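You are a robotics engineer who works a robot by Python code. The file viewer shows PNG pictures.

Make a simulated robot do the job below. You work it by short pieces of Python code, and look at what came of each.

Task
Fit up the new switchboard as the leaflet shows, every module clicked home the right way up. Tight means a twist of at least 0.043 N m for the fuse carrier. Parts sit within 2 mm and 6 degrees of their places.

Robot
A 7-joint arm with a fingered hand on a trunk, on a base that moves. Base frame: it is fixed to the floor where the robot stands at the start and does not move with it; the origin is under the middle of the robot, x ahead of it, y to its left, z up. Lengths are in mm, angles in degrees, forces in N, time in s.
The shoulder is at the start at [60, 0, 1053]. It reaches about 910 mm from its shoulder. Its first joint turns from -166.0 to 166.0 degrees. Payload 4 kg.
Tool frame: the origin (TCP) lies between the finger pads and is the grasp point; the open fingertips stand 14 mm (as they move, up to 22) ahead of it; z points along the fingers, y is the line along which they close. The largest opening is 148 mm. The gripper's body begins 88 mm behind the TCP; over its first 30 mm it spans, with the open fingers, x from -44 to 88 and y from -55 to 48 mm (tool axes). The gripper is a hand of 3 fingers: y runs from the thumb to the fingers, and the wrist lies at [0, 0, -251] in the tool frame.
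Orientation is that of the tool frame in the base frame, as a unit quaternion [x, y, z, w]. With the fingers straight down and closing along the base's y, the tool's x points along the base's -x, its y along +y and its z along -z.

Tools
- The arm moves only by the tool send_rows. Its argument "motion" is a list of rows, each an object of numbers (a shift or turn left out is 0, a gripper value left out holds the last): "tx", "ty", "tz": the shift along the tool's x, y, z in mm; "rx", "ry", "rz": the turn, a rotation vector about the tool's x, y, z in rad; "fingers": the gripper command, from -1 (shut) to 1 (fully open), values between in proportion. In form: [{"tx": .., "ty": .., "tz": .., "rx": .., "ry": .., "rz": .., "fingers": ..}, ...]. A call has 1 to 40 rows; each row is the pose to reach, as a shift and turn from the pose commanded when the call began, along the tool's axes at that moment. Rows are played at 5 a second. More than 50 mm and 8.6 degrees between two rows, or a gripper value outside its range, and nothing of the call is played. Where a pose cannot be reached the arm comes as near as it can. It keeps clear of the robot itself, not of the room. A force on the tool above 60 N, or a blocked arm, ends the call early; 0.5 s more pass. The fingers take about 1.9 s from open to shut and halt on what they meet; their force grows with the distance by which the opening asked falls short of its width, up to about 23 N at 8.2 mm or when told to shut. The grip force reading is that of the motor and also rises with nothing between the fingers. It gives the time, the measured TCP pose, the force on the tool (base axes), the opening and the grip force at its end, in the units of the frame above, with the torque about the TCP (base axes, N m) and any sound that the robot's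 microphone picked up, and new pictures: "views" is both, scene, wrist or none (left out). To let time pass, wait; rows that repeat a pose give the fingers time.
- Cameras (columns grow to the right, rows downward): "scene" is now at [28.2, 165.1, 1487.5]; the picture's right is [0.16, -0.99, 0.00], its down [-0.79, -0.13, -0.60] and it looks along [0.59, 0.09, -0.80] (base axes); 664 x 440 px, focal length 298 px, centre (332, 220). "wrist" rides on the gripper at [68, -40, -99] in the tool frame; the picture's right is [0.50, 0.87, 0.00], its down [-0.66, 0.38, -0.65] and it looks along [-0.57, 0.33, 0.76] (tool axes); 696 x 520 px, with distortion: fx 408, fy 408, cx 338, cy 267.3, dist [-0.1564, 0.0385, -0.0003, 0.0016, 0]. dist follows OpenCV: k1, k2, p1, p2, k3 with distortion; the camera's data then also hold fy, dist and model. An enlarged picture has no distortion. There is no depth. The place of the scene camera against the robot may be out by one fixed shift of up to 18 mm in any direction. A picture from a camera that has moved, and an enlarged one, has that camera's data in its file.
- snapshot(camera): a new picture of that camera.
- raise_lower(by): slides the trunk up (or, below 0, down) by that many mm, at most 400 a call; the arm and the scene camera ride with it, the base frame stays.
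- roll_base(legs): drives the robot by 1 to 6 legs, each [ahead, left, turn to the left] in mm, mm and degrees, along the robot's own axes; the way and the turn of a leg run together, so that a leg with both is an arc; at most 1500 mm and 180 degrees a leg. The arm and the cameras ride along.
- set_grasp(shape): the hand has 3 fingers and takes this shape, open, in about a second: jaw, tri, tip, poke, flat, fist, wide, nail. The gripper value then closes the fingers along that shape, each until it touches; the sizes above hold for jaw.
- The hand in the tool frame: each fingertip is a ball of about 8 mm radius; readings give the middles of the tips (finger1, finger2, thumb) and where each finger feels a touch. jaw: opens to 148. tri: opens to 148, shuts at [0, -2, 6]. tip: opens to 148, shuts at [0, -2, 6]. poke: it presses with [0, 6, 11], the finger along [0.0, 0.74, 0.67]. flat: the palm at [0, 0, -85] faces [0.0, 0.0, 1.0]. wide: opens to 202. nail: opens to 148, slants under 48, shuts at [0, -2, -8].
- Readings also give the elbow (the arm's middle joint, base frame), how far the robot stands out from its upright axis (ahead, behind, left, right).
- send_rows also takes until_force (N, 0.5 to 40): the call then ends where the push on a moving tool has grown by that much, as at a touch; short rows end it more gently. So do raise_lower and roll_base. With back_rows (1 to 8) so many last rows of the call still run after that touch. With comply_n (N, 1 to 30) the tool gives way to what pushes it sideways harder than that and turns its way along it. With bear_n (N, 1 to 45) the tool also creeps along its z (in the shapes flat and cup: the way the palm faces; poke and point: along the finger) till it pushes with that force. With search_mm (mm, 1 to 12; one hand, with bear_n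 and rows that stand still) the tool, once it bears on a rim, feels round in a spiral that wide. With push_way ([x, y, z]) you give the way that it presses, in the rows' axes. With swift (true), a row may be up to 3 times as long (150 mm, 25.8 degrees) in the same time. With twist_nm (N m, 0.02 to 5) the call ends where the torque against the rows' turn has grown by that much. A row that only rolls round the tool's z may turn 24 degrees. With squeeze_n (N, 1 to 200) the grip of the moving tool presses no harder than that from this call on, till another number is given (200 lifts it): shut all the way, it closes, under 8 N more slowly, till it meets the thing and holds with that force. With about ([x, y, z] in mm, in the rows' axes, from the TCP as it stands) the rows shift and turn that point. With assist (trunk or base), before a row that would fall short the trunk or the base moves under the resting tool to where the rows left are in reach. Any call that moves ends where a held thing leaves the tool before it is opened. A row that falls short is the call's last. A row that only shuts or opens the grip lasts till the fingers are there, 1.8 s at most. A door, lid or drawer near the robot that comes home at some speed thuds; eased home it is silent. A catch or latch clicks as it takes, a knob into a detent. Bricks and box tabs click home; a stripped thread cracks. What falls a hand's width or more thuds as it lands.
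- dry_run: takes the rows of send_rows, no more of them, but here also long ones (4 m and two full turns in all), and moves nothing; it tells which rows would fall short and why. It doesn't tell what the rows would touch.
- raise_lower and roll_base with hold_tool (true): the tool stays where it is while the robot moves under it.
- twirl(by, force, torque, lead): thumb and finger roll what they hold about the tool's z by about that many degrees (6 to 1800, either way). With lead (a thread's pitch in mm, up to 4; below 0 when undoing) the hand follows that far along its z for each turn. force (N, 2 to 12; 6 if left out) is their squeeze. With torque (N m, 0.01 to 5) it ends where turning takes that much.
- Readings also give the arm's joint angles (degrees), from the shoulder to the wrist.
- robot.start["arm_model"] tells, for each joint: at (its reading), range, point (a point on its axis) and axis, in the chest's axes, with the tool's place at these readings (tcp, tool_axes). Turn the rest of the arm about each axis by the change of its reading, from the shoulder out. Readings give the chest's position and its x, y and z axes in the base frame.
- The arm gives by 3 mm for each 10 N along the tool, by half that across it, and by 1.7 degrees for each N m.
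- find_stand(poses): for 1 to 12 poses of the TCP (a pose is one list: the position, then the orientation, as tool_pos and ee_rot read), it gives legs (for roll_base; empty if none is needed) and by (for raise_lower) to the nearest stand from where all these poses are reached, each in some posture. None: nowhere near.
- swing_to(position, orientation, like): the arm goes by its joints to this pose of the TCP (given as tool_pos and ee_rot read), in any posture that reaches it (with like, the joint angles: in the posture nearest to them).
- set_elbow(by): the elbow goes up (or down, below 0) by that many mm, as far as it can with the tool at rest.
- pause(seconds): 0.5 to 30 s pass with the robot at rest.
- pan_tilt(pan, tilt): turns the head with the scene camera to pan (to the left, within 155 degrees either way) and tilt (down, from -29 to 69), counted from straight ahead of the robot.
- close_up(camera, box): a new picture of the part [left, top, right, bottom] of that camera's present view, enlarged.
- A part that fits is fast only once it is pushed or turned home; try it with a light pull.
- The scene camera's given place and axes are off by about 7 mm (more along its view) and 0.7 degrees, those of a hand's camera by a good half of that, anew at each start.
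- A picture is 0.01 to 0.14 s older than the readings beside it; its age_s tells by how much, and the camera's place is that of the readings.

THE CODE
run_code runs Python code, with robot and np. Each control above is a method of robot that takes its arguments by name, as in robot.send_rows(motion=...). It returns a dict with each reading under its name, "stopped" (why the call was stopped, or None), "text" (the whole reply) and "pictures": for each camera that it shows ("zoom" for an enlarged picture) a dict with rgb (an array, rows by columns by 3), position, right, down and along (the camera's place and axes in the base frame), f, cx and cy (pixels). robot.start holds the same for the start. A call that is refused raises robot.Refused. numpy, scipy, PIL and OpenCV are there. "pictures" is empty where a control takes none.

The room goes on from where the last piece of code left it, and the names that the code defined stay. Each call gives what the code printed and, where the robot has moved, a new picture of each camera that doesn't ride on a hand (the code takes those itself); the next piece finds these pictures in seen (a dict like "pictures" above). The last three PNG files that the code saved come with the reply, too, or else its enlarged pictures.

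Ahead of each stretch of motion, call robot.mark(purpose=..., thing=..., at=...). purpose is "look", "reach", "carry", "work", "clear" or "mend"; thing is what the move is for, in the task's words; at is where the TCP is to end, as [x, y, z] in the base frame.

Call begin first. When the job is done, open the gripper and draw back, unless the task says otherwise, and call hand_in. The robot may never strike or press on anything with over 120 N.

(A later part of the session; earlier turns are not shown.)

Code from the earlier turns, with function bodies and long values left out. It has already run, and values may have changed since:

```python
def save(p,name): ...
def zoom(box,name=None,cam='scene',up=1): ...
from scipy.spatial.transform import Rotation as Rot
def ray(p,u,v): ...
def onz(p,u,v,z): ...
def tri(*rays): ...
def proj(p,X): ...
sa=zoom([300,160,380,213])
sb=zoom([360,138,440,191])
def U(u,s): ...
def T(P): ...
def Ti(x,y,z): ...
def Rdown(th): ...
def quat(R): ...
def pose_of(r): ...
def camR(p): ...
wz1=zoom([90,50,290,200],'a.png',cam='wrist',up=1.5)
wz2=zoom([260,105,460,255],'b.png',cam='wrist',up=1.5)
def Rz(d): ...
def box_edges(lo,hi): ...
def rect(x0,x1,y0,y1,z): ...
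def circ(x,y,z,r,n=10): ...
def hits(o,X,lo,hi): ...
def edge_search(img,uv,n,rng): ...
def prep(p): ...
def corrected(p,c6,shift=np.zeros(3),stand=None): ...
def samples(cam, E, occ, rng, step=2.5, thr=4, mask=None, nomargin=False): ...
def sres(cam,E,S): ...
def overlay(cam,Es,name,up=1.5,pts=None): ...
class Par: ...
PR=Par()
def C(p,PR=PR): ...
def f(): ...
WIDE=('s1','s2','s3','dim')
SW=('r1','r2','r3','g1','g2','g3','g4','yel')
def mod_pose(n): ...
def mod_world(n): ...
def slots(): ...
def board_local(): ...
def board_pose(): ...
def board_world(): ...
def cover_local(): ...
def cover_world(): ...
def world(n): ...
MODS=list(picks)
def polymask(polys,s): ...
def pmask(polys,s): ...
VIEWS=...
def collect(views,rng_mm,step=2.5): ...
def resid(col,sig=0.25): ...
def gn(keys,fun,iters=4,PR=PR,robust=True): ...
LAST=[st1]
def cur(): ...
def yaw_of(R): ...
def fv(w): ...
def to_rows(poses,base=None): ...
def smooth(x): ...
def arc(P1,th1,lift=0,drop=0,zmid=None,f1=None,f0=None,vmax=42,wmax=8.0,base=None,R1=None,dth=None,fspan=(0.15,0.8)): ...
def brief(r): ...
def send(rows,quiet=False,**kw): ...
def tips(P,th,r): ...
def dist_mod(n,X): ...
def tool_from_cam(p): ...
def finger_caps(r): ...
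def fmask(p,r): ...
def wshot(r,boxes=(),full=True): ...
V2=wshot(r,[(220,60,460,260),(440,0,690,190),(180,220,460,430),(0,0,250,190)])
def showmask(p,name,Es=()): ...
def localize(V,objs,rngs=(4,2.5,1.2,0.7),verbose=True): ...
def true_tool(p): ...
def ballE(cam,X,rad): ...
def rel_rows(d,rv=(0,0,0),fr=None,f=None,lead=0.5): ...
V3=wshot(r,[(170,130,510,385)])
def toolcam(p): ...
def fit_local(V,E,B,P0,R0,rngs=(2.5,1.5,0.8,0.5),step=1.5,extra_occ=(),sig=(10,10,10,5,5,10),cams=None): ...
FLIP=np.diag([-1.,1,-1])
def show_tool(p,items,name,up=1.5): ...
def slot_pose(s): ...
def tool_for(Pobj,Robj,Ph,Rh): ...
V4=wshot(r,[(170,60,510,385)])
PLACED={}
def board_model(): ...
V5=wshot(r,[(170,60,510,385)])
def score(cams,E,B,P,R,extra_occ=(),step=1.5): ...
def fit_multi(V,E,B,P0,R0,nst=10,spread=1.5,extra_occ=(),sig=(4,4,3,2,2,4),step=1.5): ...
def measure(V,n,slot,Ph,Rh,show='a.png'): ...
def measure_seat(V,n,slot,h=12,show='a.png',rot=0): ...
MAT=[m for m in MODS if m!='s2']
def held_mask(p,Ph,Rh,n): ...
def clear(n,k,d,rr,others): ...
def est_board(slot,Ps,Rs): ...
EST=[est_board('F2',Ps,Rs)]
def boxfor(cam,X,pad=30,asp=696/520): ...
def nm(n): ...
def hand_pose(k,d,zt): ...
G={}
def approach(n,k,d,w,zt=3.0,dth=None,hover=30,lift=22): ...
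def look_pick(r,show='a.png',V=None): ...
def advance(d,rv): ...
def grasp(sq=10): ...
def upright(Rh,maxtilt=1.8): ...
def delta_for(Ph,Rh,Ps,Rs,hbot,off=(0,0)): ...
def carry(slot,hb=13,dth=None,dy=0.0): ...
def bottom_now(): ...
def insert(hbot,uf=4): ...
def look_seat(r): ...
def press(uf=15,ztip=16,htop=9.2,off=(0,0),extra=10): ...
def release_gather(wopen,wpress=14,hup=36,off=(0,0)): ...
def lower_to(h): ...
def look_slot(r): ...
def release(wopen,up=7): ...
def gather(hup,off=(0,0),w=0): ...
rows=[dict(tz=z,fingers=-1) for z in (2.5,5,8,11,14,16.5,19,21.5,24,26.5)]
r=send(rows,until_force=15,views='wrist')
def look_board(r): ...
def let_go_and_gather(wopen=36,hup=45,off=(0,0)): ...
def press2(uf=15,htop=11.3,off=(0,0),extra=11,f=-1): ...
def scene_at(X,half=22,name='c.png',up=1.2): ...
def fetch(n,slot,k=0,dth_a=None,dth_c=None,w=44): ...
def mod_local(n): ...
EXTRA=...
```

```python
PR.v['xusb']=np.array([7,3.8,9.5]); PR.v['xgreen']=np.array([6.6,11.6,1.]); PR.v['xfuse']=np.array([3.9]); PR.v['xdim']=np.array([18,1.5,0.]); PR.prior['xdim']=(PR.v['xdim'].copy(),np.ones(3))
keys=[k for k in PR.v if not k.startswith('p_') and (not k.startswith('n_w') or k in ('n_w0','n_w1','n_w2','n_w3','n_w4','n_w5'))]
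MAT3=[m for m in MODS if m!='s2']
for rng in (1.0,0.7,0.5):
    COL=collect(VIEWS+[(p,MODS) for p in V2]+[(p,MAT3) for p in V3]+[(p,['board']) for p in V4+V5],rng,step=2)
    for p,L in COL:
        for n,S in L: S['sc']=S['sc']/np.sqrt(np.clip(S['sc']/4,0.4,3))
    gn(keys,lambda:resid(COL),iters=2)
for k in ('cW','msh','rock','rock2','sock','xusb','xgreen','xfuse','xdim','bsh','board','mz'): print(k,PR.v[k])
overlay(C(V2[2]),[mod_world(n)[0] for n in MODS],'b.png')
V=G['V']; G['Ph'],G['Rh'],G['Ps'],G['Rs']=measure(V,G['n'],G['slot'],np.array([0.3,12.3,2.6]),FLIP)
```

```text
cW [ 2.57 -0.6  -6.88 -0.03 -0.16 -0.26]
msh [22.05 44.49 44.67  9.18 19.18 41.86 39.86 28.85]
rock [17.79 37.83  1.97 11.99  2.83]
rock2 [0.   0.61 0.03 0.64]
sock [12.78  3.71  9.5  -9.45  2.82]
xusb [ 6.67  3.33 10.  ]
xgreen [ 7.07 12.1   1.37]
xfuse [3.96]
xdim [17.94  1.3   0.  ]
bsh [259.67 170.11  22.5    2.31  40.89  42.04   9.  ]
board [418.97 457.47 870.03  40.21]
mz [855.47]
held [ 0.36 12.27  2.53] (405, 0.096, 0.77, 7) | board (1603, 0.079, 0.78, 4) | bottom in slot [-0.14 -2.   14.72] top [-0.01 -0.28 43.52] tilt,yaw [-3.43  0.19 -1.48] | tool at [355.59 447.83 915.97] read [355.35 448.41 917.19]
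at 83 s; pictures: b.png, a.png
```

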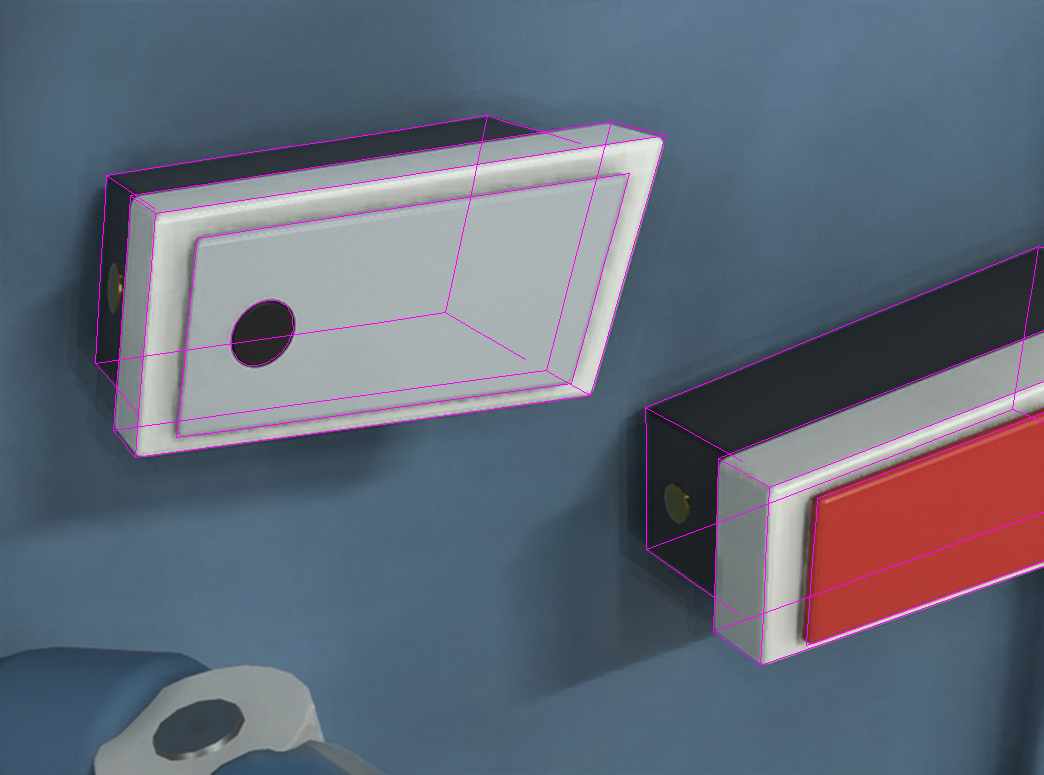

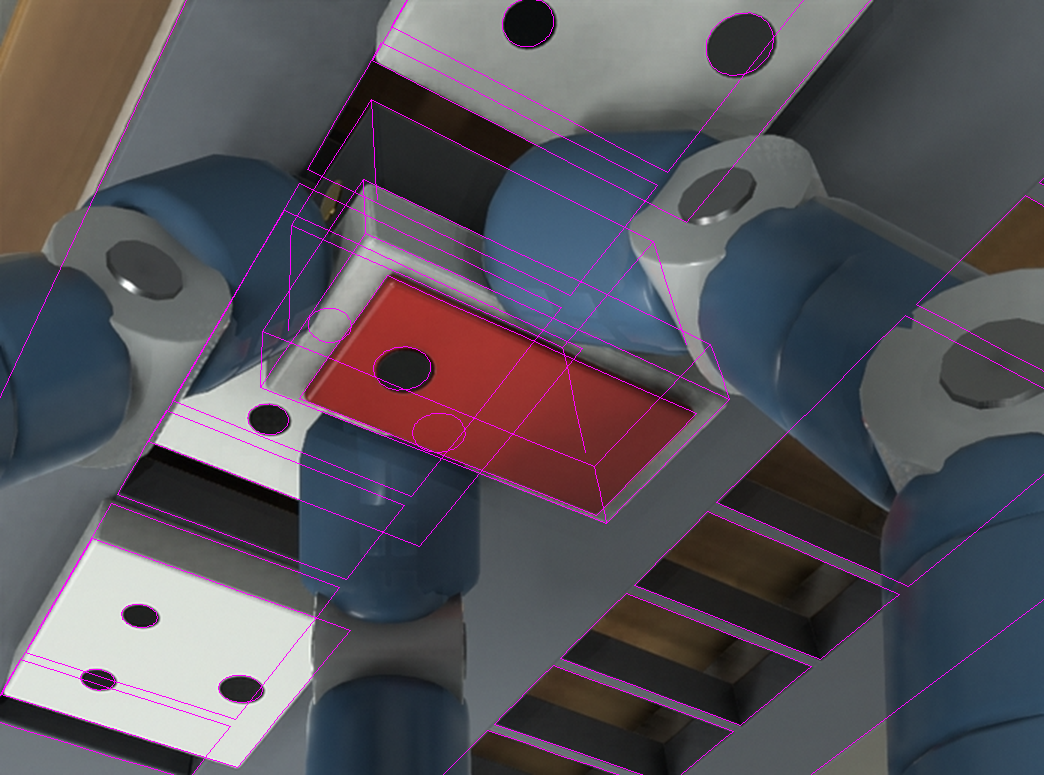

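```python
def put(hbot=-6):
    r=lower_to(2.5); b=bottom_now(); rel=Rot.from_matrix(G['Rs'].T@G['Rh']).as_rotvec(degrees=True)
    if np.abs(b[:2]).max()>1.6 or np.abs(rel).max()>3 or b[2]<1 : print('CHECK'); return False
    r=insert(hbot,uf=3)
    return bottom_now()[2]<-3.5
ok=put()
```

```text
move [-0.34  0.49 12.74] [-2.63 -0.12 -1.48]
t: 84.4 | tool_pos: [355.7, 446.6, 904.8] | ee_rot: [0.414, 0.91, 0.022, 0.011] | contact_force: [-0.6, 0.7, -0.3] | moment: [0.0, -0.02, 0.01] | grip_width: 23.3 | finger_force: 10.3 | fingertips: [[16.9, 10.3, 4.7], [-15.7, 8.1, 5.4], [0.0, -15.8, 4.7]] | touch: [[12.0, 9.0, 4.9], [-11.1, 8.8, 5.6], [-0.4, -9.3, 5.0]] | joint angles: [-43.7, 37.5, -6.9, 100.7, 4.0, 39.9, 34.4] | joints allow a turn about the tool's z of: [180.0, -250.0]
held [ 0.61 12.11  2.25] (398, 0.115, 0.75, 8) | board (1506, 0.072, 0.8, 4) | bottom in slot [0.85 0.35 2.95] top [ 1.11  0.76 31.8 ] tilt,yaw [-0.8   0.52  0.74] | tool at [357.56 447.25 903.44] read [357.51 446.79 904.  ]
t: 85.9 | tool_pos: [354.4, 447.6, 895.5] | ee_rot: [0.42, 0.907, 0.02, 0.014] | contact_force: [-0.5, -0.3, 1.6] | moment: [0.05, 0.01, -0.02] | grip_width: 23.7 | finger_force: 9.8 | fingertips: [[16.9, 10.3, 4.7], [-15.1, 8.8, 5.2], [0.9, -16.3, 4.2]] | touch: [[12.9, 9.8, 4.8], [-11.7, 8.6, 5.3], [0.4, -10.1, 4.9]] | joint angles: [-44.5, 38.8, -7.4, 100.3, 3.9, 39.4, 35.8] | joints allow a turn about the tool's z of: [180.0, -260.0] | stopped in row 3: the force on the tool changed by as much as was asked; the commanded pose now lies on the row's line, as far along as the tool got
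held [ 0.31 12.22  1.86] (361, 0.104, 0.68, 7) | board (1396, 0.067, 0.8, 4) | bottom in slot [-0.08  0.45 -5.04] top [ 0.25  0.43 23.82] tilt,yaw [ 0.05  0.67 -0.11] | tool at [356.35 448.02 895.05] read [355.53 449.4  896.09]
at 86 s; pictures: scene, a.png
```

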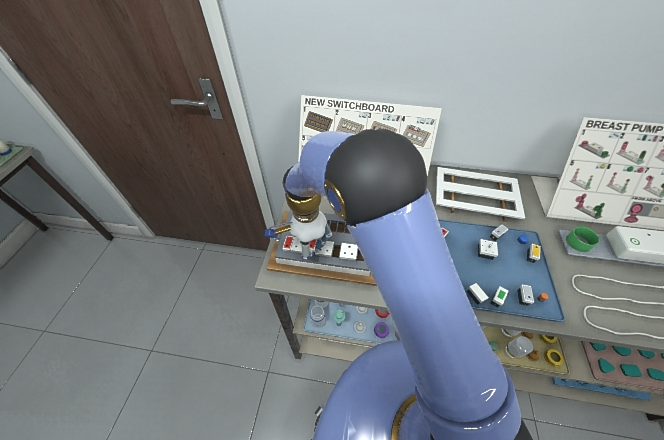

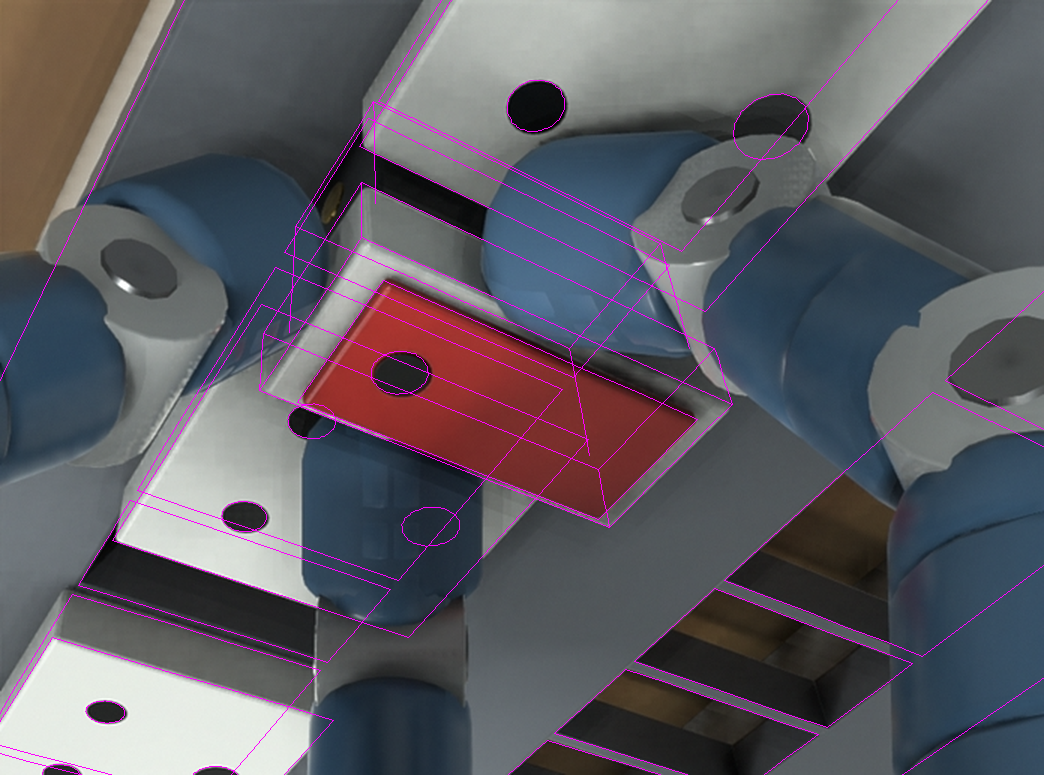

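```python
r=let_go_and_gather(); p=scene_at(slot_pose(G['slot'])[0]+[0,0,20])
```

```text
t: 88.6 | tool_pos: [364.3, 456.0, 915.0] | ee_rot: [0.421, 0.907, 0.0, -0.001] | contact_force: [-0.5, -0.8, 0.3] | moment: [-0.03, 0.0, 0.03] | grip_width: 4.5 | finger_force: 0.1 | fingertips: [[11.0, 6.4, 5.8], [-8.2, 4.8, 5.3], [0.5, -9.2, 6.4]] | joint angles: [-41.2, 39.0, -5.9, 95.1, 5.5, 46.1, 32.8] | joints allow a turn about the tool's z of: [180.0, -250.0]
slot in tool [-0.91 -0.75 44.9 ] (1118, 0.078, 0.79, 4)
at 89 s; pictures: scene, a.png, c.png
```

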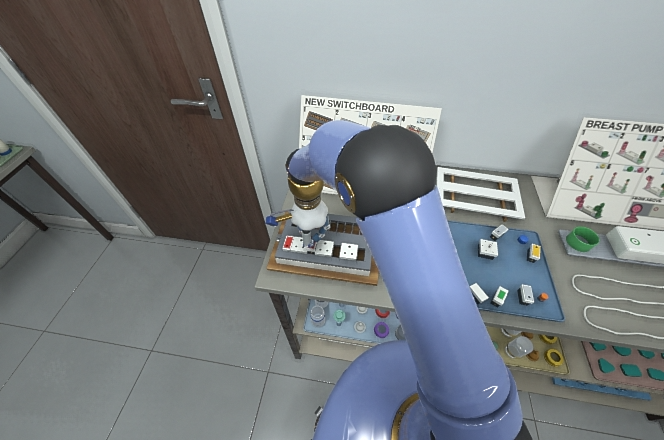

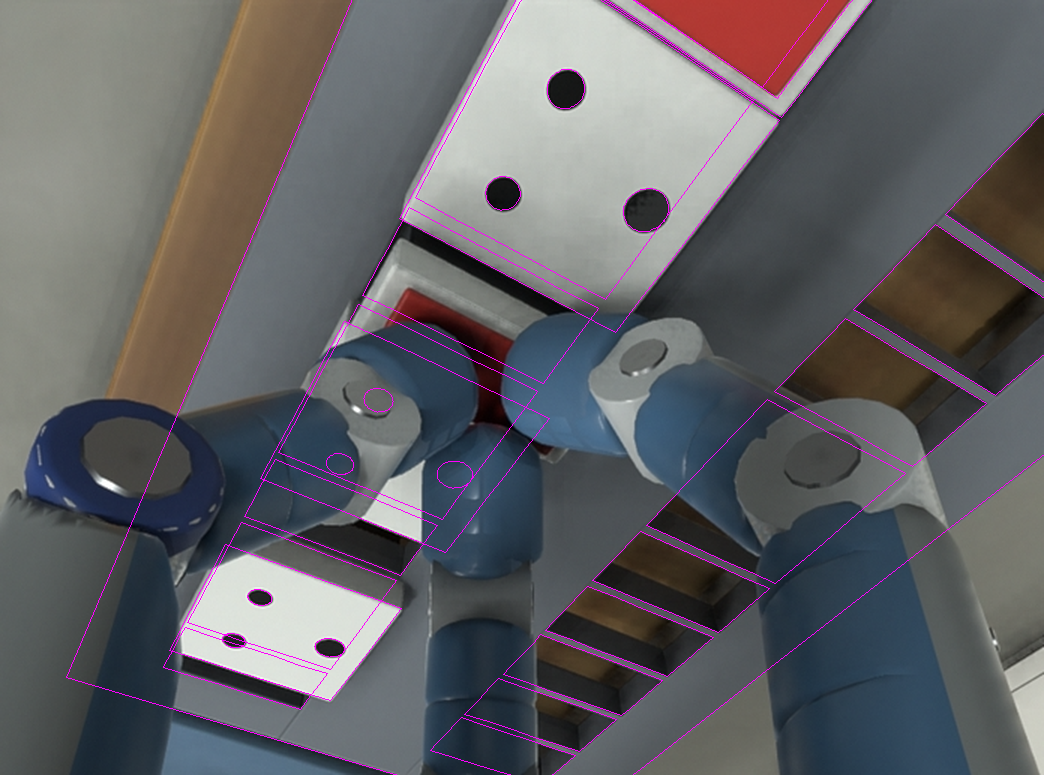

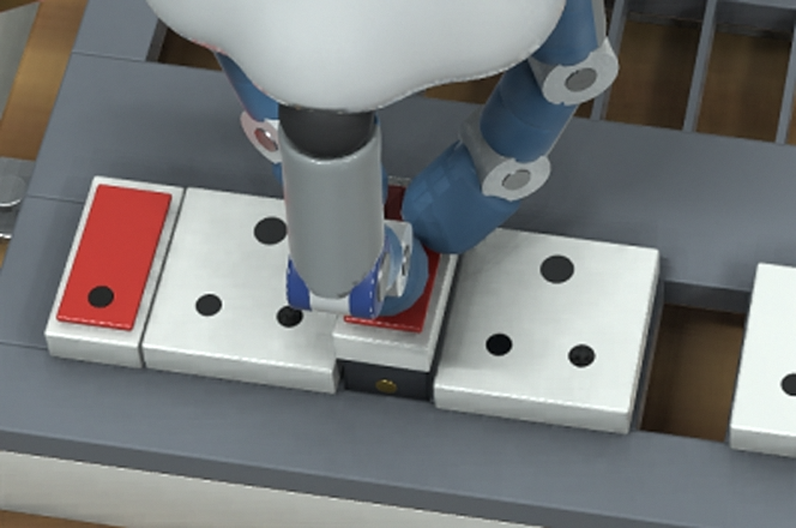

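```python
r=press2(); p=scene_at(slot_pose(G['slot'])[0]+[0,0,20])
```

```text
t: 90.9 | tool_pos: [364.6, 455.5, 897.6] | ee_rot: [0.421, 0.907, 0.0, -0.001] | contact_force: [0.5, 0.1, 2.4] | moment: [0.01, -0.01, 0.0] | grip_width: 0.0 | finger_force: 9.9 | fingertips: [[5.8, 3.4, 5.1], [-5.7, 3.8, 6.7], [-0.4, -5.0, 6.0]] | joint angles: [-40.9, 40.6, -5.7, 95.7, 5.6, 43.9, 32.6] | joints allow a turn about the tool's z of: [180.0, -250.0] | heard: snap | stopped in row 9: the force on the tool changed by as much as was asked; the commanded pose now lies on the row's line, as far along as the tool got
PLACED F3
slot in tool [ 0.53 -0.89 27.61] (1045, 0.089, 0.74, 4)
at 91 s; pictures: scene, a.png, c.png
```

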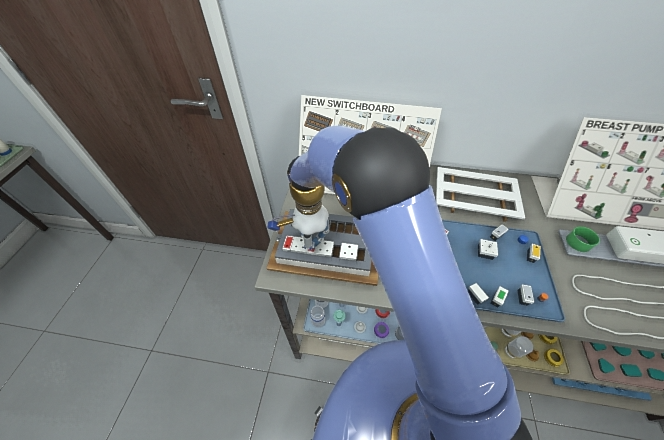

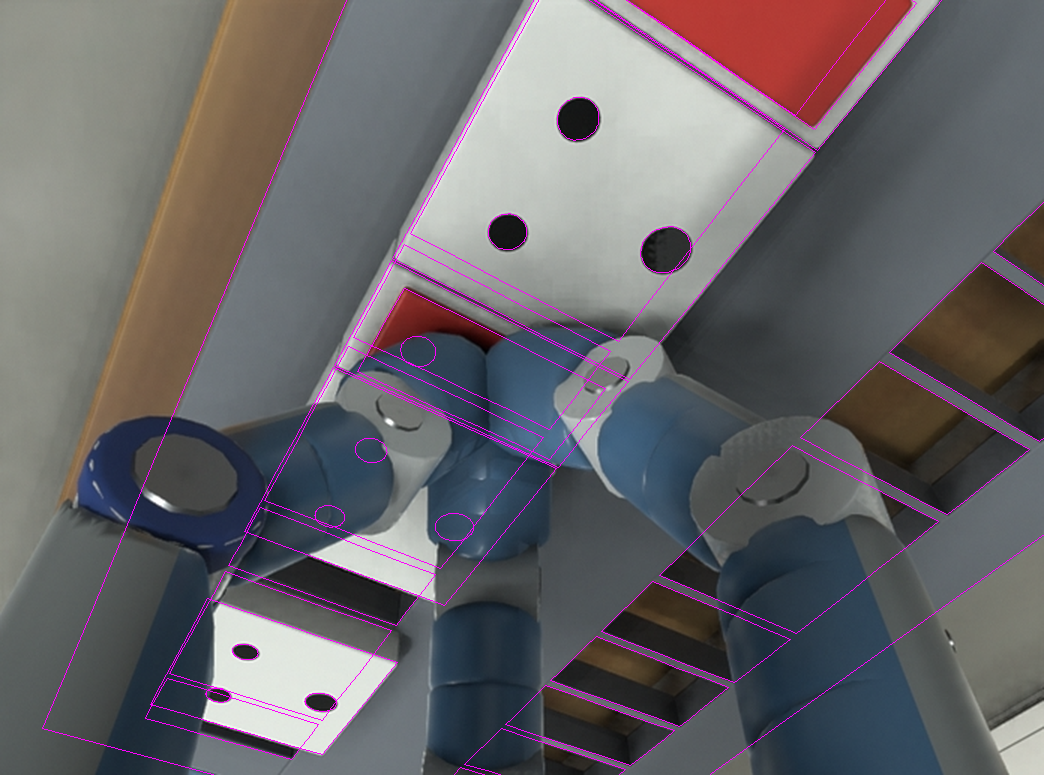

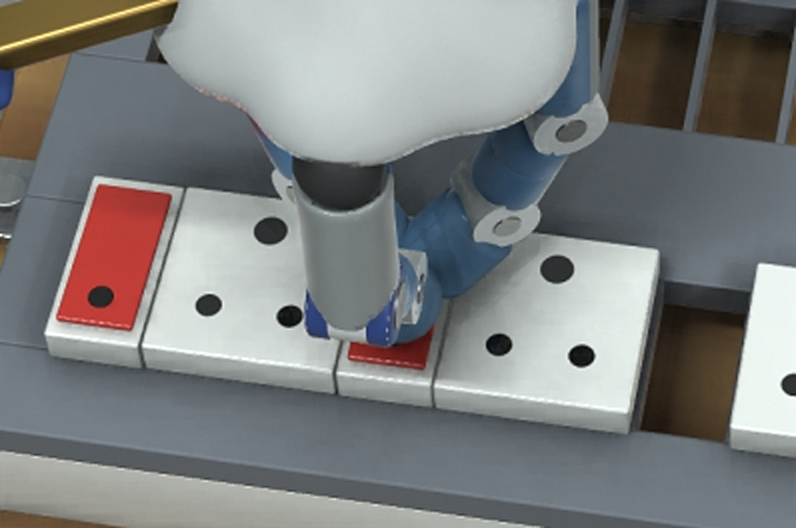

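```python
ok=fetch('r2','F5')
if ok: ok=put()
print(ok)
```

```text
t: 95.5 | tool_pos: [693.1, 256.1, 889.1] | ee_rot: [0.742, -0.671, 0.0, 0.002] | contact_force: [-0.7, 0.6, 0.4] | moment: [0.02, 0.03, -0.01] | grip_width: 44.0 | finger_force: 0.0 | fingertips: [[26.5, 15.7, 5.1], [-25.6, 15.3, 5.5], [-0.6, -28.3, 5.7]] | joint angles: [24.1, 47.9, 25.1, 88.5, -24.6, 49.5, -135.5] | joints allow a turn about the tool's z of: [360.0, -60.0]
loc [-0.49  0.48 -0.81 -0.01 -0.03  0.03] 502 0.092 score 0.73 module moved [ 0.05  0.16 -0.08] -> move [-0.85 -1.5  30.29] [ 0.29 -0.26  0.29]
t: 98.3 | tool_pos: [693.9, 256.5, 858.6] | ee_rot: [0.741, -0.671, 0.0, 0.002] | contact_force: [0.1, -0.1, -0.3] | moment: [-0.01, 0.01, -0.03] | grip_width: 23.0 | finger_force: 9.6 | fingertips: [[17.4, 9.0, 4.8], [-15.8, 9.0, 5.5], [0.0, -15.8, 5.0]] | touch: [[11.0, 9.2, 5.3], [-11.0, 9.6, 5.6], [-0.1, -9.4, 5.7]] | joint angles: [23.2, 51.3, 23.9, 88.1, -26.0, 46.5, -134.6] | joints allow a turn about the tool's z of: [360.0, -60.0]
in hand [-0.21 11.89  2.31] [ 1.11 -0.1   0.07] (263, 0.089, 0.73, 1)
t: 103.1 | tool_pos: [398.3, 395.2, 914.6] | ee_rot: [0.42, 0.908, 0.0, 0.003] | contact_force: [-0.2, -0.8, 0.1] | moment: [-0.03, 0.02, 0.0] | grip_width: 21.7 | finger_force: 10.0 | fingertips: [[16.8, 9.3, 5.0], [-16.6, 10.0, 5.4], [-0.4, -15.3, 5.1]] | touch: [[9.7, 10.2, 4.9], [-10.7, 10.0, 5.0], [0.2, -8.7, 4.9]] | joint angles: [-33.4, 32.5, -2.7, 107.3, 1.9, 40.3, 29.6] | joints allow a turn about the tool's z of: [190.0, -250.0]
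held [-0.06 12.6   2.28] (410, 0.097, 0.78, 6) | board (1127, 0.099, 0.73, 4) | bottom in slot [-0.69 -1.02 13.67] top [-0.78 -0.45 42.52] tilt,yaw [-1.12 -0.18 -0.16] | tool at [398.13 396.77 914.76] read [398.56 396.84 915.46]
move [-0.84  1.13 11.12] [ 0.31  0.31 -0.16]
t: 104.0 | tool_pos: [399.2, 395.9, 902.2] | ee_rot: [0.419, 0.908, -0.003, -0.004] | contact_force: [0.0, -0.2, -0.2] | moment: [-0.02, -0.02, 0.0] | grip_width: 21.7 | finger_force: 10.1 | fingertips: [[16.8, 9.3, 5.0], [-16.6, 10.0, 5.4], [-0.4, -15.3, 5.1]] | touch: [[11.1, 10.5, 4.4], [-11.0, 9.9, 5.0], [-0.2, -9.1, 5.3]] | joint angles: [-32.4, 34.2, -2.1, 106.9, 2.6, 39.3, 28.4] | joints allow a turn about the tool's z of: [190.0, -250.0]
held [-0.13 12.7   2.43] (390, 0.087, 0.75, 3) | board (1048, 0.096, 0.71, 4) | bottom in slot [0.29 0.91 1.82] top [ 0.22  1.74 30.66] tilt,yaw [-1.66 -0.14  0.04] | tool at [400.36 397.4  903.16] read [400.78 397.61 904.11]
t: 105.0 | tool_pos: [397.3, 395.4, 896.0] | ee_rot: [0.419, 0.908, -0.003, -0.004] | contact_force: [0.8, -0.1, 1.0] | moment: [0.04, -0.01, -0.01] | grip_width: 22.0 | finger_force: 9.5 | fingertips: [[16.8, 9.3, 5.0], [-16.6, 10.0, 5.4], [-0.4, -15.3, 5.1]] | touch: [[11.3, 9.8, 5.3], [-11.1, 10.2, 5.5], [-0.3, -8.8, 4.4]] | joint angles: [-32.5, 34.8, -2.1, 107.5, 2.7, 38.0, 28.5] | joints allow a turn about the tool's z of: [190.0, -250.0]
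held [-0.28 12.82  2.23] (371, 0.092, 0.71, 7) | board (993, 0.076, 0.74, 4) | bottom in slot [ 0.38  0.08 -5.22] top [ 0.33 -0.22 23.63] tilt,yaw [ 0.6  -0.08  0.4 ] | tool at [398.74 396.07 895.93] read [398.88 395.8  895.84]
True
at 105 s; pictures: scene, b.png, a.png
```

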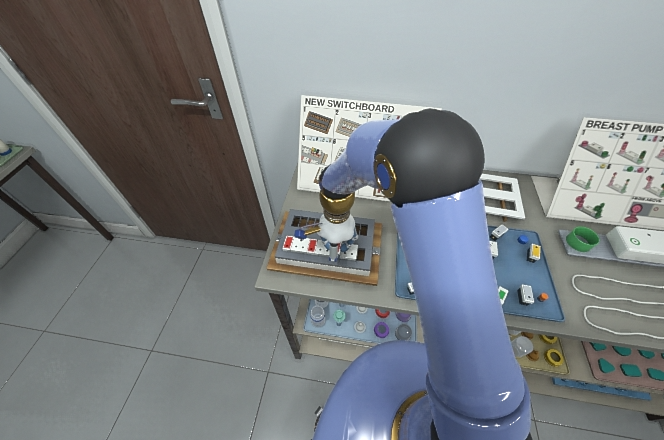

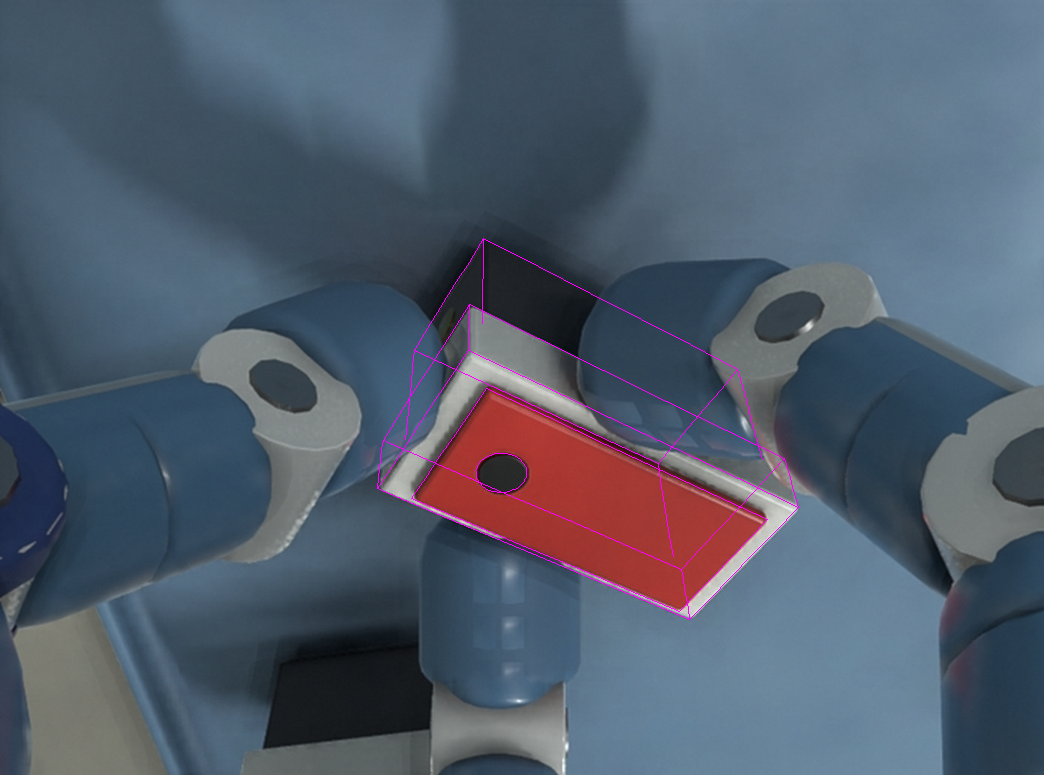

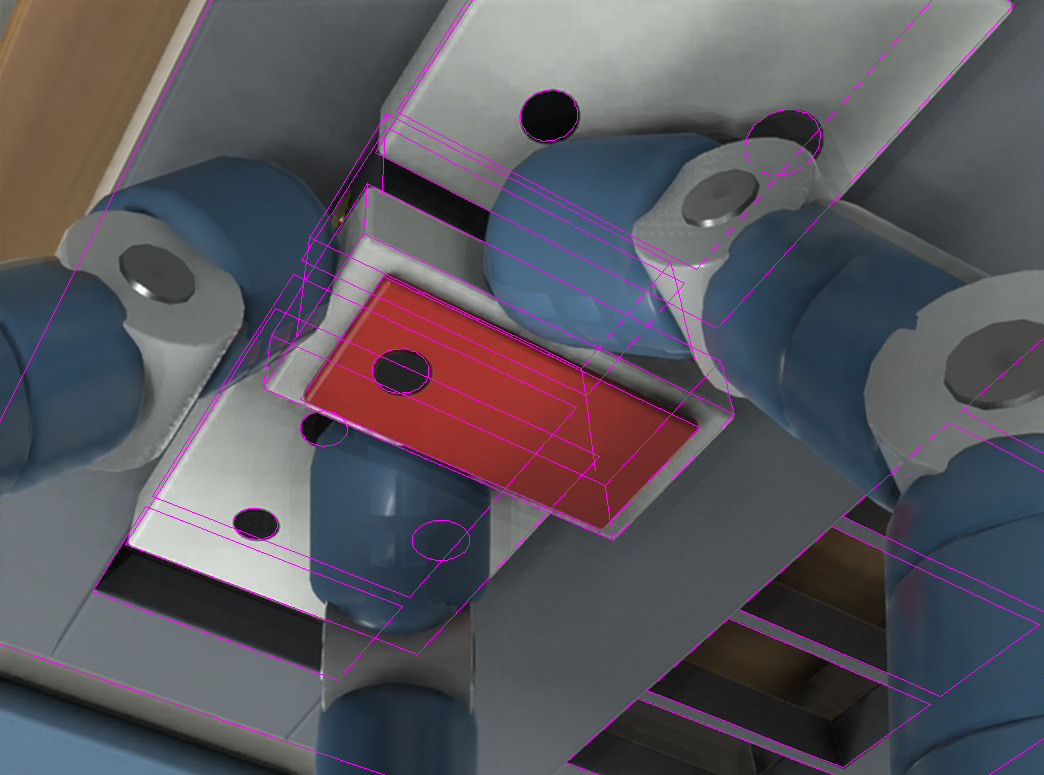

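```python
r=let_go_and_gather(); r=press2()
if G['slot'] in PLACED:
    V=approach('usb',0,10.5,44); save(V[-1],'b.png')
    p=zoom([396,178,414,196],'c.png')
```

```text
t: 107.7 | tool_pos: [407.7, 405.0, 915.0] | ee_rot: [0.419, 0.908, -0.004, 0.0] | contact_force: [0.6, 0.0, -0.4] | moment: [0.01, -0.01, 0.04] | grip_width: 6.4 | finger_force: 0.0 | fingertips: [[12.3, 6.5, 5.5], [-11.6, 6.0, 6.0], [0.1, -9.4, 5.9]] | joint angles: [-32.3, 34.2, -2.5, 104.1, 2.1, 42.2, 28.5] | joints allow a turn about the tool's z of: [190.0, -250.0]
slot in tool [-0.29 -0.23 44.78] (840, 0.093, 0.77, 4)
t: 109.9 | tool_pos: [408.0, 405.1, 898.1] | ee_rot: [0.42, 0.908, -0.003, 0.002] | contact_force: [0.9, -0.2, 2.2] | moment: [-0.01, -0.03, -0.01] | grip_width: 0.0 | finger_force: 10.1 | fingertips: [[6.0, 4.1, 5.3], [-4.7, 4.3, 6.5], [-0.1, -4.7, 7.7]] | joint angles: [-33.5, 36.2, -4.1, 104.2, 3.7, 40.1, 27.2] | joints allow a turn about the tool's z of: [190.0, -250.0] | heard: snap | stopped in row 8: the force on the tool changed by as much as was asked; the commanded pose now lies on the row's line, as far along as the tool got
PLACED F5
slot in tool [-0.74 -1.49 27.99] (813, 0.103, 0.72, 4)
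t: 112.6 | tool_pos: [657.4, 316.1, 887.2] | ee_rot: [0.374, 0.927, -0.001, -0.002] | contact_force: [0.3, 0.0, -0.2] | moment: [0.04, 0.03, 0.0] | grip_width: 45.0 | finger_force: 0.1 | fingertips: [[26.1, 14.9, 5.7], [-25.1, 15.4, 5.7], [-0.7, -30.3, 5.3]] | joint angles: [-2.7, 46.4, -3.6, 86.5, 3.8, 47.4, -8.1] | joints allow a turn about the tool's z of: [210.0, -200.0]
loc [ 0.36  0.09 -0.46 -0.02  0.   -0.14] 430 0.112 score 0.78 module moved [0.45 0.23 0.05] -> move [ 1.04  1.38 28.76] [-0.12 -0.27 -0.4 ]
at 113 s; pictures: scene, a.png, b.png, c.png
```

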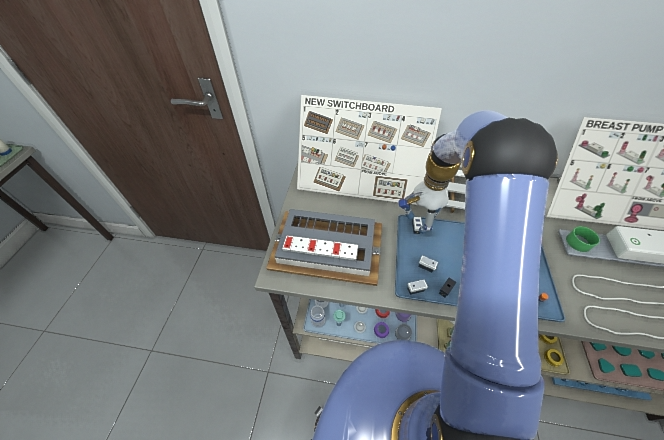

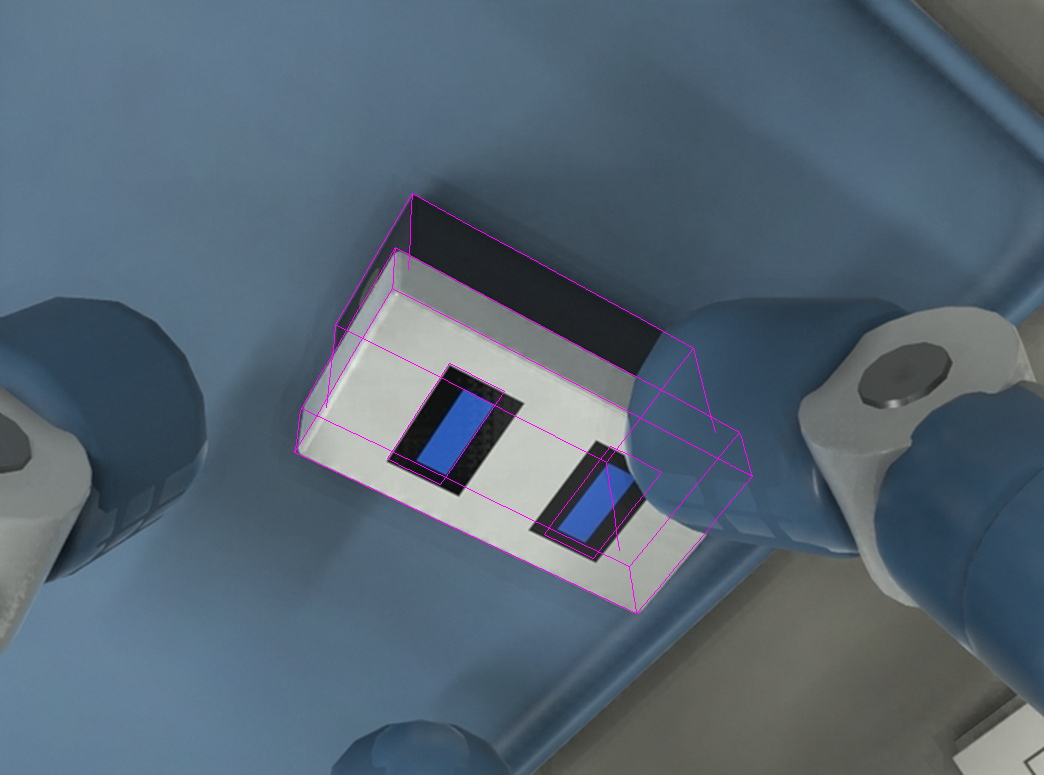

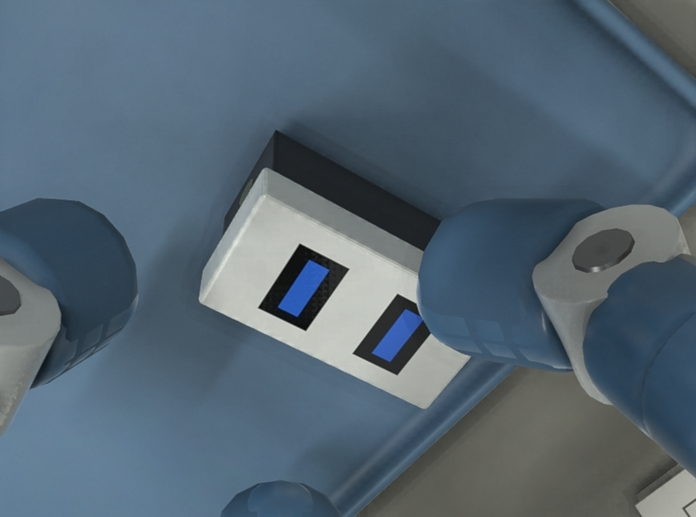

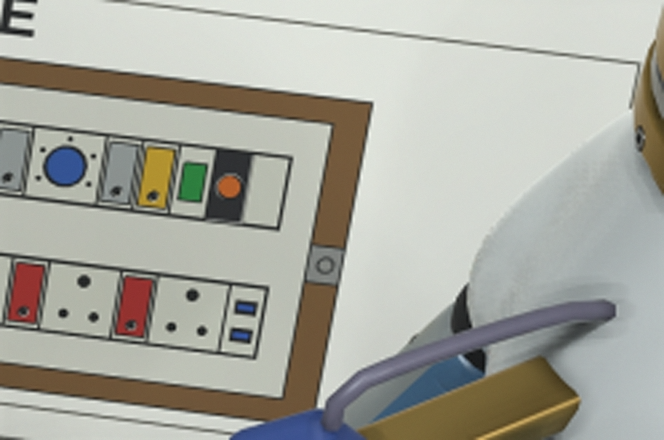

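```python
p=G['V'][-1]; P,R=mod_pose('usb')
for pts in ([(449,365),(524,404),(460,496),(387,461)],[(462,389),(494,405),(447,477),(415,461)],[(597,441),(529,530),(597,562)],[(607,463),(556,529),(586,543)]):
    print([((onz(C(p),U(u,1.5),U(v,1.5),P[2]+0.5)-P)@R)[:2] for u,v in pts])
```

```text
[array([ -6.62, -13.33]), array([-6.57, -4.22]), array([ 6.75, -4.21]), array([  6.77, -13.32])]
[array([ -4.87, -10.75]), array([-4.9 , -6.89]), array([ 5.32, -6.68]), array([  5.26, -10.7 ])]
[array([-6.61,  4.91]), array([6.84, 4.78]), array([ 6.75, 13.83])]
[array([-4.85,  7.39]), array([5.22, 7.32]), array([ 5.16, 11.28])]
at 113 s; pictures: none, as the robot has not moved
```

```python
EXTRA['usb']=lambda:np.concatenate([rect(-a,a,s*9.0-b,s*9.0+b,z) for s in (1,-1) for a,b,z in ((6.7,4.5,0.55),(5.05,1.95,0.75))])
look_pick(LAST[0],V=G['V'],show=None)
def take(slot,dth_c=None):
    r=grasp()
    if not(r['finger_force']>5 and 'touch' in r and G['q'][2]>0.5): print('GRASP?'); return False
    r=carry(slot,hb=14,dy=max(0,12.4-G['Ph'][1]),dth=dth_c); return r['finger_force']>3
def fetch(n,slot,k=0,dth_a=None,dth_c=None,w=44):
    V=approach(n,k,10.5,w,dth=dth_a)
    if G['score']<0.5: print('LOW SCORE'); return False
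    return take(slot,dth_c)
ok=take('F7')
if ok: ok=put()
print(ok)
```

```text
loc [ 0.35  0.06 -0.49 -0.01 -0.   -0.14] 482 0.101 score 0.86 module moved [ 0.02  0.02 -0.03] -> move [ 1.06  1.42 28.74] [-0.11 -0.27 -0.36]
t: 115.3 | tool_pos: [657.5, 318.4, 859.1] | ee_rot: [0.371, 0.929, 0.0, 0.002] | contact_force: [0.0, 0.3, -0.5] | moment: [0.0, -0.04, 0.04] | grip_width: 23.7 | finger_force: 9.9 | fingertips: [[17.7, 7.7, 6.0], [-16.2, 9.2, 4.9], [0.2, -18.1, 4.5]] | touch: [[11.0, 8.0, 4.8], [-11.1, 8.7, 5.4], [0.8, -12.7, 4.4]] | joint angles: [-3.1, 49.5, -3.6, 86.2, 3.4, 44.4, -7.9] | joints allow a turn about the tool's z of: [220.0, -200.0]
in hand [-0.12 10.03  2.88] [ 0.66 -0.65 -0.88] (327, 0.06, 0.88, 8)
t: 117.9 | tool_pos: [442.4, 343.4, 916.2] | ee_rot: [0.425, 0.905, 0.0, 0.001] | contact_force: [-0.3, 0.8, 0.2] | moment: [-0.02, 0.03, -0.02] | grip_width: 23.5 | finger_force: 9.9 | fingertips: [[16.2, 9.4, 5.0], [-15.9, 9.5, 5.0], [-0.3, -17.0, 4.6]] | touch: [[11.5, 9.8, 5.2], [-11.9, 9.3, 4.8], [0.4, -11.0, 5.5]] | joint angles: [-26.1, 28.5, -3.6, 114.5, 2.6, 37.1, 21.2] | joints allow a turn about the tool's z of: [200.0, -250.0]
held [ 0.05 10.71  2.76] (453, 0.071, 0.85, 8) | board (658, 0.099, 0.72, 3) | bottom in slot [ 1.17 -2.54 13.39] top [ 0.86 -2.13 42.23] tilt,yaw [-0.82 -0.6   0.58] | tool at [442.91 344.08 914.87] read [442.89 344.8  916.94]
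move [ 1.13  2.84 10.78] [0.84 0.44 0.59]
t: 118.9 | tool_pos: [443.8, 345.7, 905.3] | ee_rot: [0.43, 0.903, -0.004, -0.004] | contact_force: [-0.9, -0.2, -0.7] | moment: [0.0, 0.03, 0.0] | grip_width: 23.2 | finger_force: 10.0 | fingertips: [[15.8, 8.8, 6.5], [-15.9, 9.5, 5.0], [-0.3, -17.0, 4.6]] | touch: [[10.8, 8.9, 5.7], [-10.6, 9.9, 4.6], [-0.1, -10.7, 4.8]] | joint angles: [-25.3, 30.6, -3.1, 113.3, 3.6, 36.8, 20.9] | joints allow a turn about the tool's z of: [200.0, -250.0]
held [-0.11 11.08  3.04] (455, 0.069, 0.83, 7) | board (621, 0.084, 0.75, 2) | bottom in slot [-0.16 -0.33  2.35] top [-0.45  0.75 31.19] tilt,yaw [-2.15 -0.6  -0.7 ] | tool at [443.83 346.97 904.31] read [442.93 348.08 904.99]
t: 120.0 | tool_pos: [443.0, 344.6, 896.8] | ee_rot: [0.422, 0.907, 0.007, -0.002] | contact_force: [0.6, -0.6, 2.8] | moment: [0.01, -0.02, 0.0] | grip_width: 23.2 | finger_force: 10.4 | fingertips: [[15.8, 8.8, 6.5], [-15.9, 9.5, 5.0], [-0.3, -17.0, 4.6]] | touch: [[11.7, 8.9, 5.2], [-10.6, 10.1, 5.4], [0.3, -10.2, 5.5]] | joint angles: [-25.5, 30.9, -3.0, 115.0, 3.2, 33.3, 20.5] | joints allow a turn about the tool's z of: [200.0, -250.0]
held [-0.06 11.02  2.53] (447, 0.065, 0.82, 7) | board (582, 0.12, 0.69, 4) | bottom in slot [-0.11  0.5  -5.24] top [-0.44  0.59 23.62] tilt,yaw [-0.19 -0.67  0.09] | tool at [443.87 346.65 895.91] read [443.63 346.54 897.18]
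True
at 120 s; pictures: scene, b.png, a.png
```

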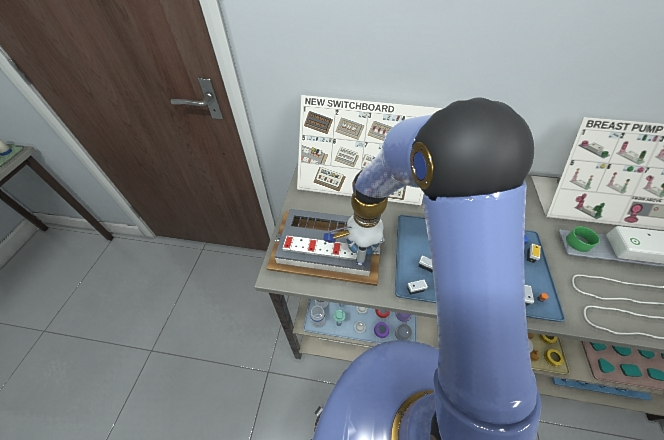

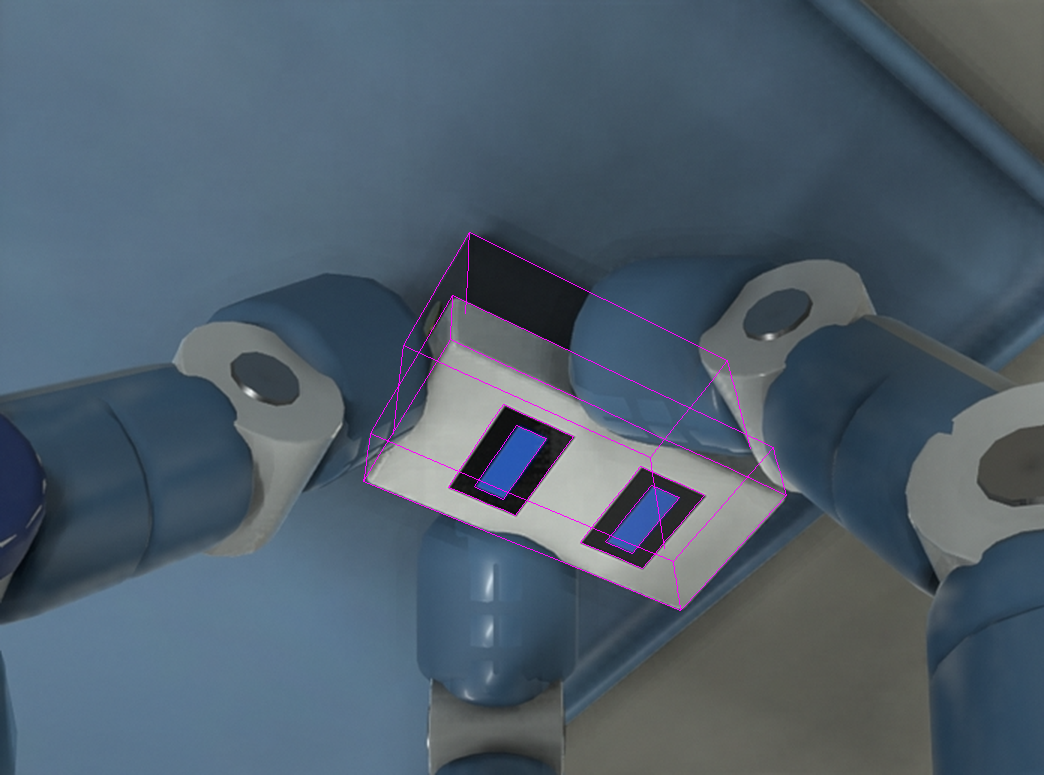

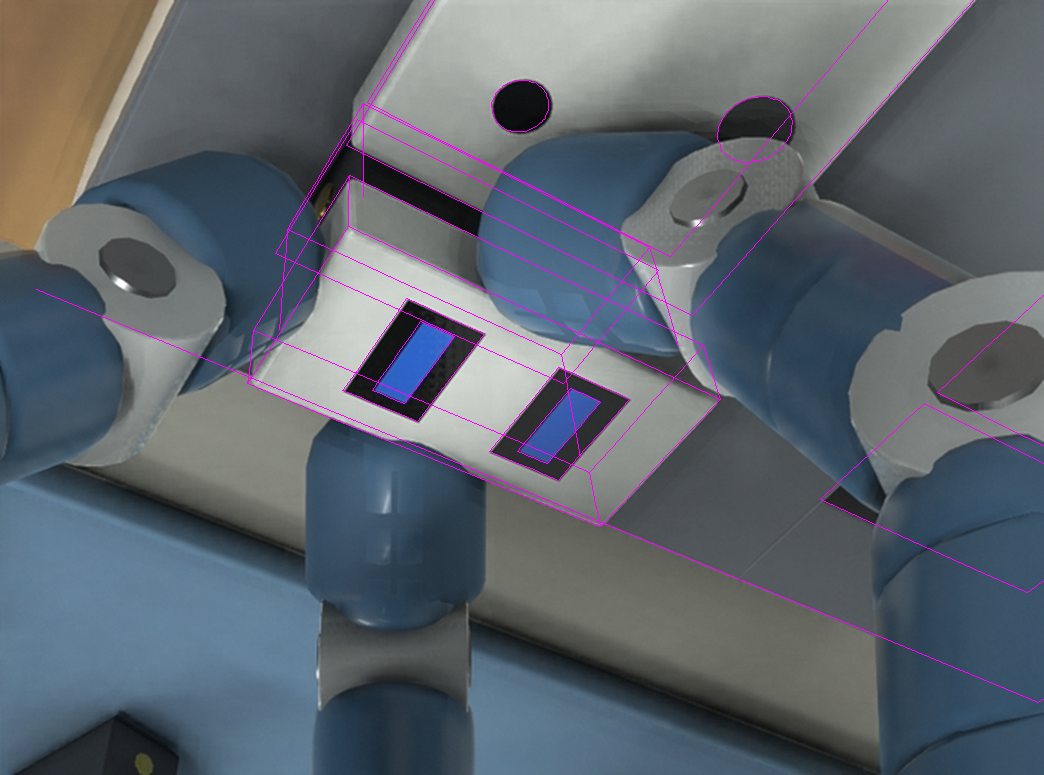

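```python
r=let_go_and_gather(); r=press2(htop=9.2); p=scene_at(slot_pose('F4')[0]+[0,0,10],half=42)
for k in (0,90,180,270): print(k,round((PR.v['m_dim'][2]+k+140)%360-140),clear('dim',k,0.5,41,MAT))
print(MAT)
```

```text
t: 122.7 | tool_pos: [451.4, 350.3, 914.9] | ee_rot: [0.422, 0.907, -0.005, -0.006] | contact_force: [-0.2, 0.7, 0.9] | moment: [-0.03, -0.01, -0.01] | grip_width: 11.2 | finger_force: 0.1 | fingertips: [[11.3, 6.1, 5.9], [-12.3, 7.0, 6.4], [0.0, -12.6, 6.8]] | joint angles: [-24.5, 30.3, -3.0, 111.3, 3.3, 39.0, 19.5] | joints allow a turn about the tool's z of: [200.0, -250.0]
slot in tool [ 0.69  1.11 44.93] (582, 0.086, 0.76, 4)
t: 125.1 | tool_pos: [450.9, 354.2, 894.8] | ee_rot: [0.423, 0.906, -0.004, -0.005] | contact_force: [0.0, -0.4, 2.2] | moment: [0.04, 0.0, 0.0] | grip_width: 0.0 | finger_force: 10.3 | fingertips: [[5.5, 2.9, 5.9], [-5.3, 2.5, 6.3], [0.0, -5.8, 6.0]] | joint angles: [-24.5, 32.9, -2.7, 111.4, 3.5, 36.3, 19.6] | joints allow a turn about the tool's z of: [200.0, -250.0] | heard: snap | stopped in row 9: the force on the tool changed by as much as was asked; the commanded pose now lies on the row's line, as far along as the tool got
PLACED F7
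slot in tool [-1.3   0.05 25.21] (573, 0.109, 0.74, 4)
0 124 (30.4, 'g1')
90 214 (10.0, 'g1')
180 -56 (1.3, 'g1')
270 34 (15.0, 'g1')
['g1', 'dim', 'g2', 'g3', 'fuse', 'blank', 'green', 'g4', 'yel']
at 125 s; pictures: scene, a.png, c.png
```

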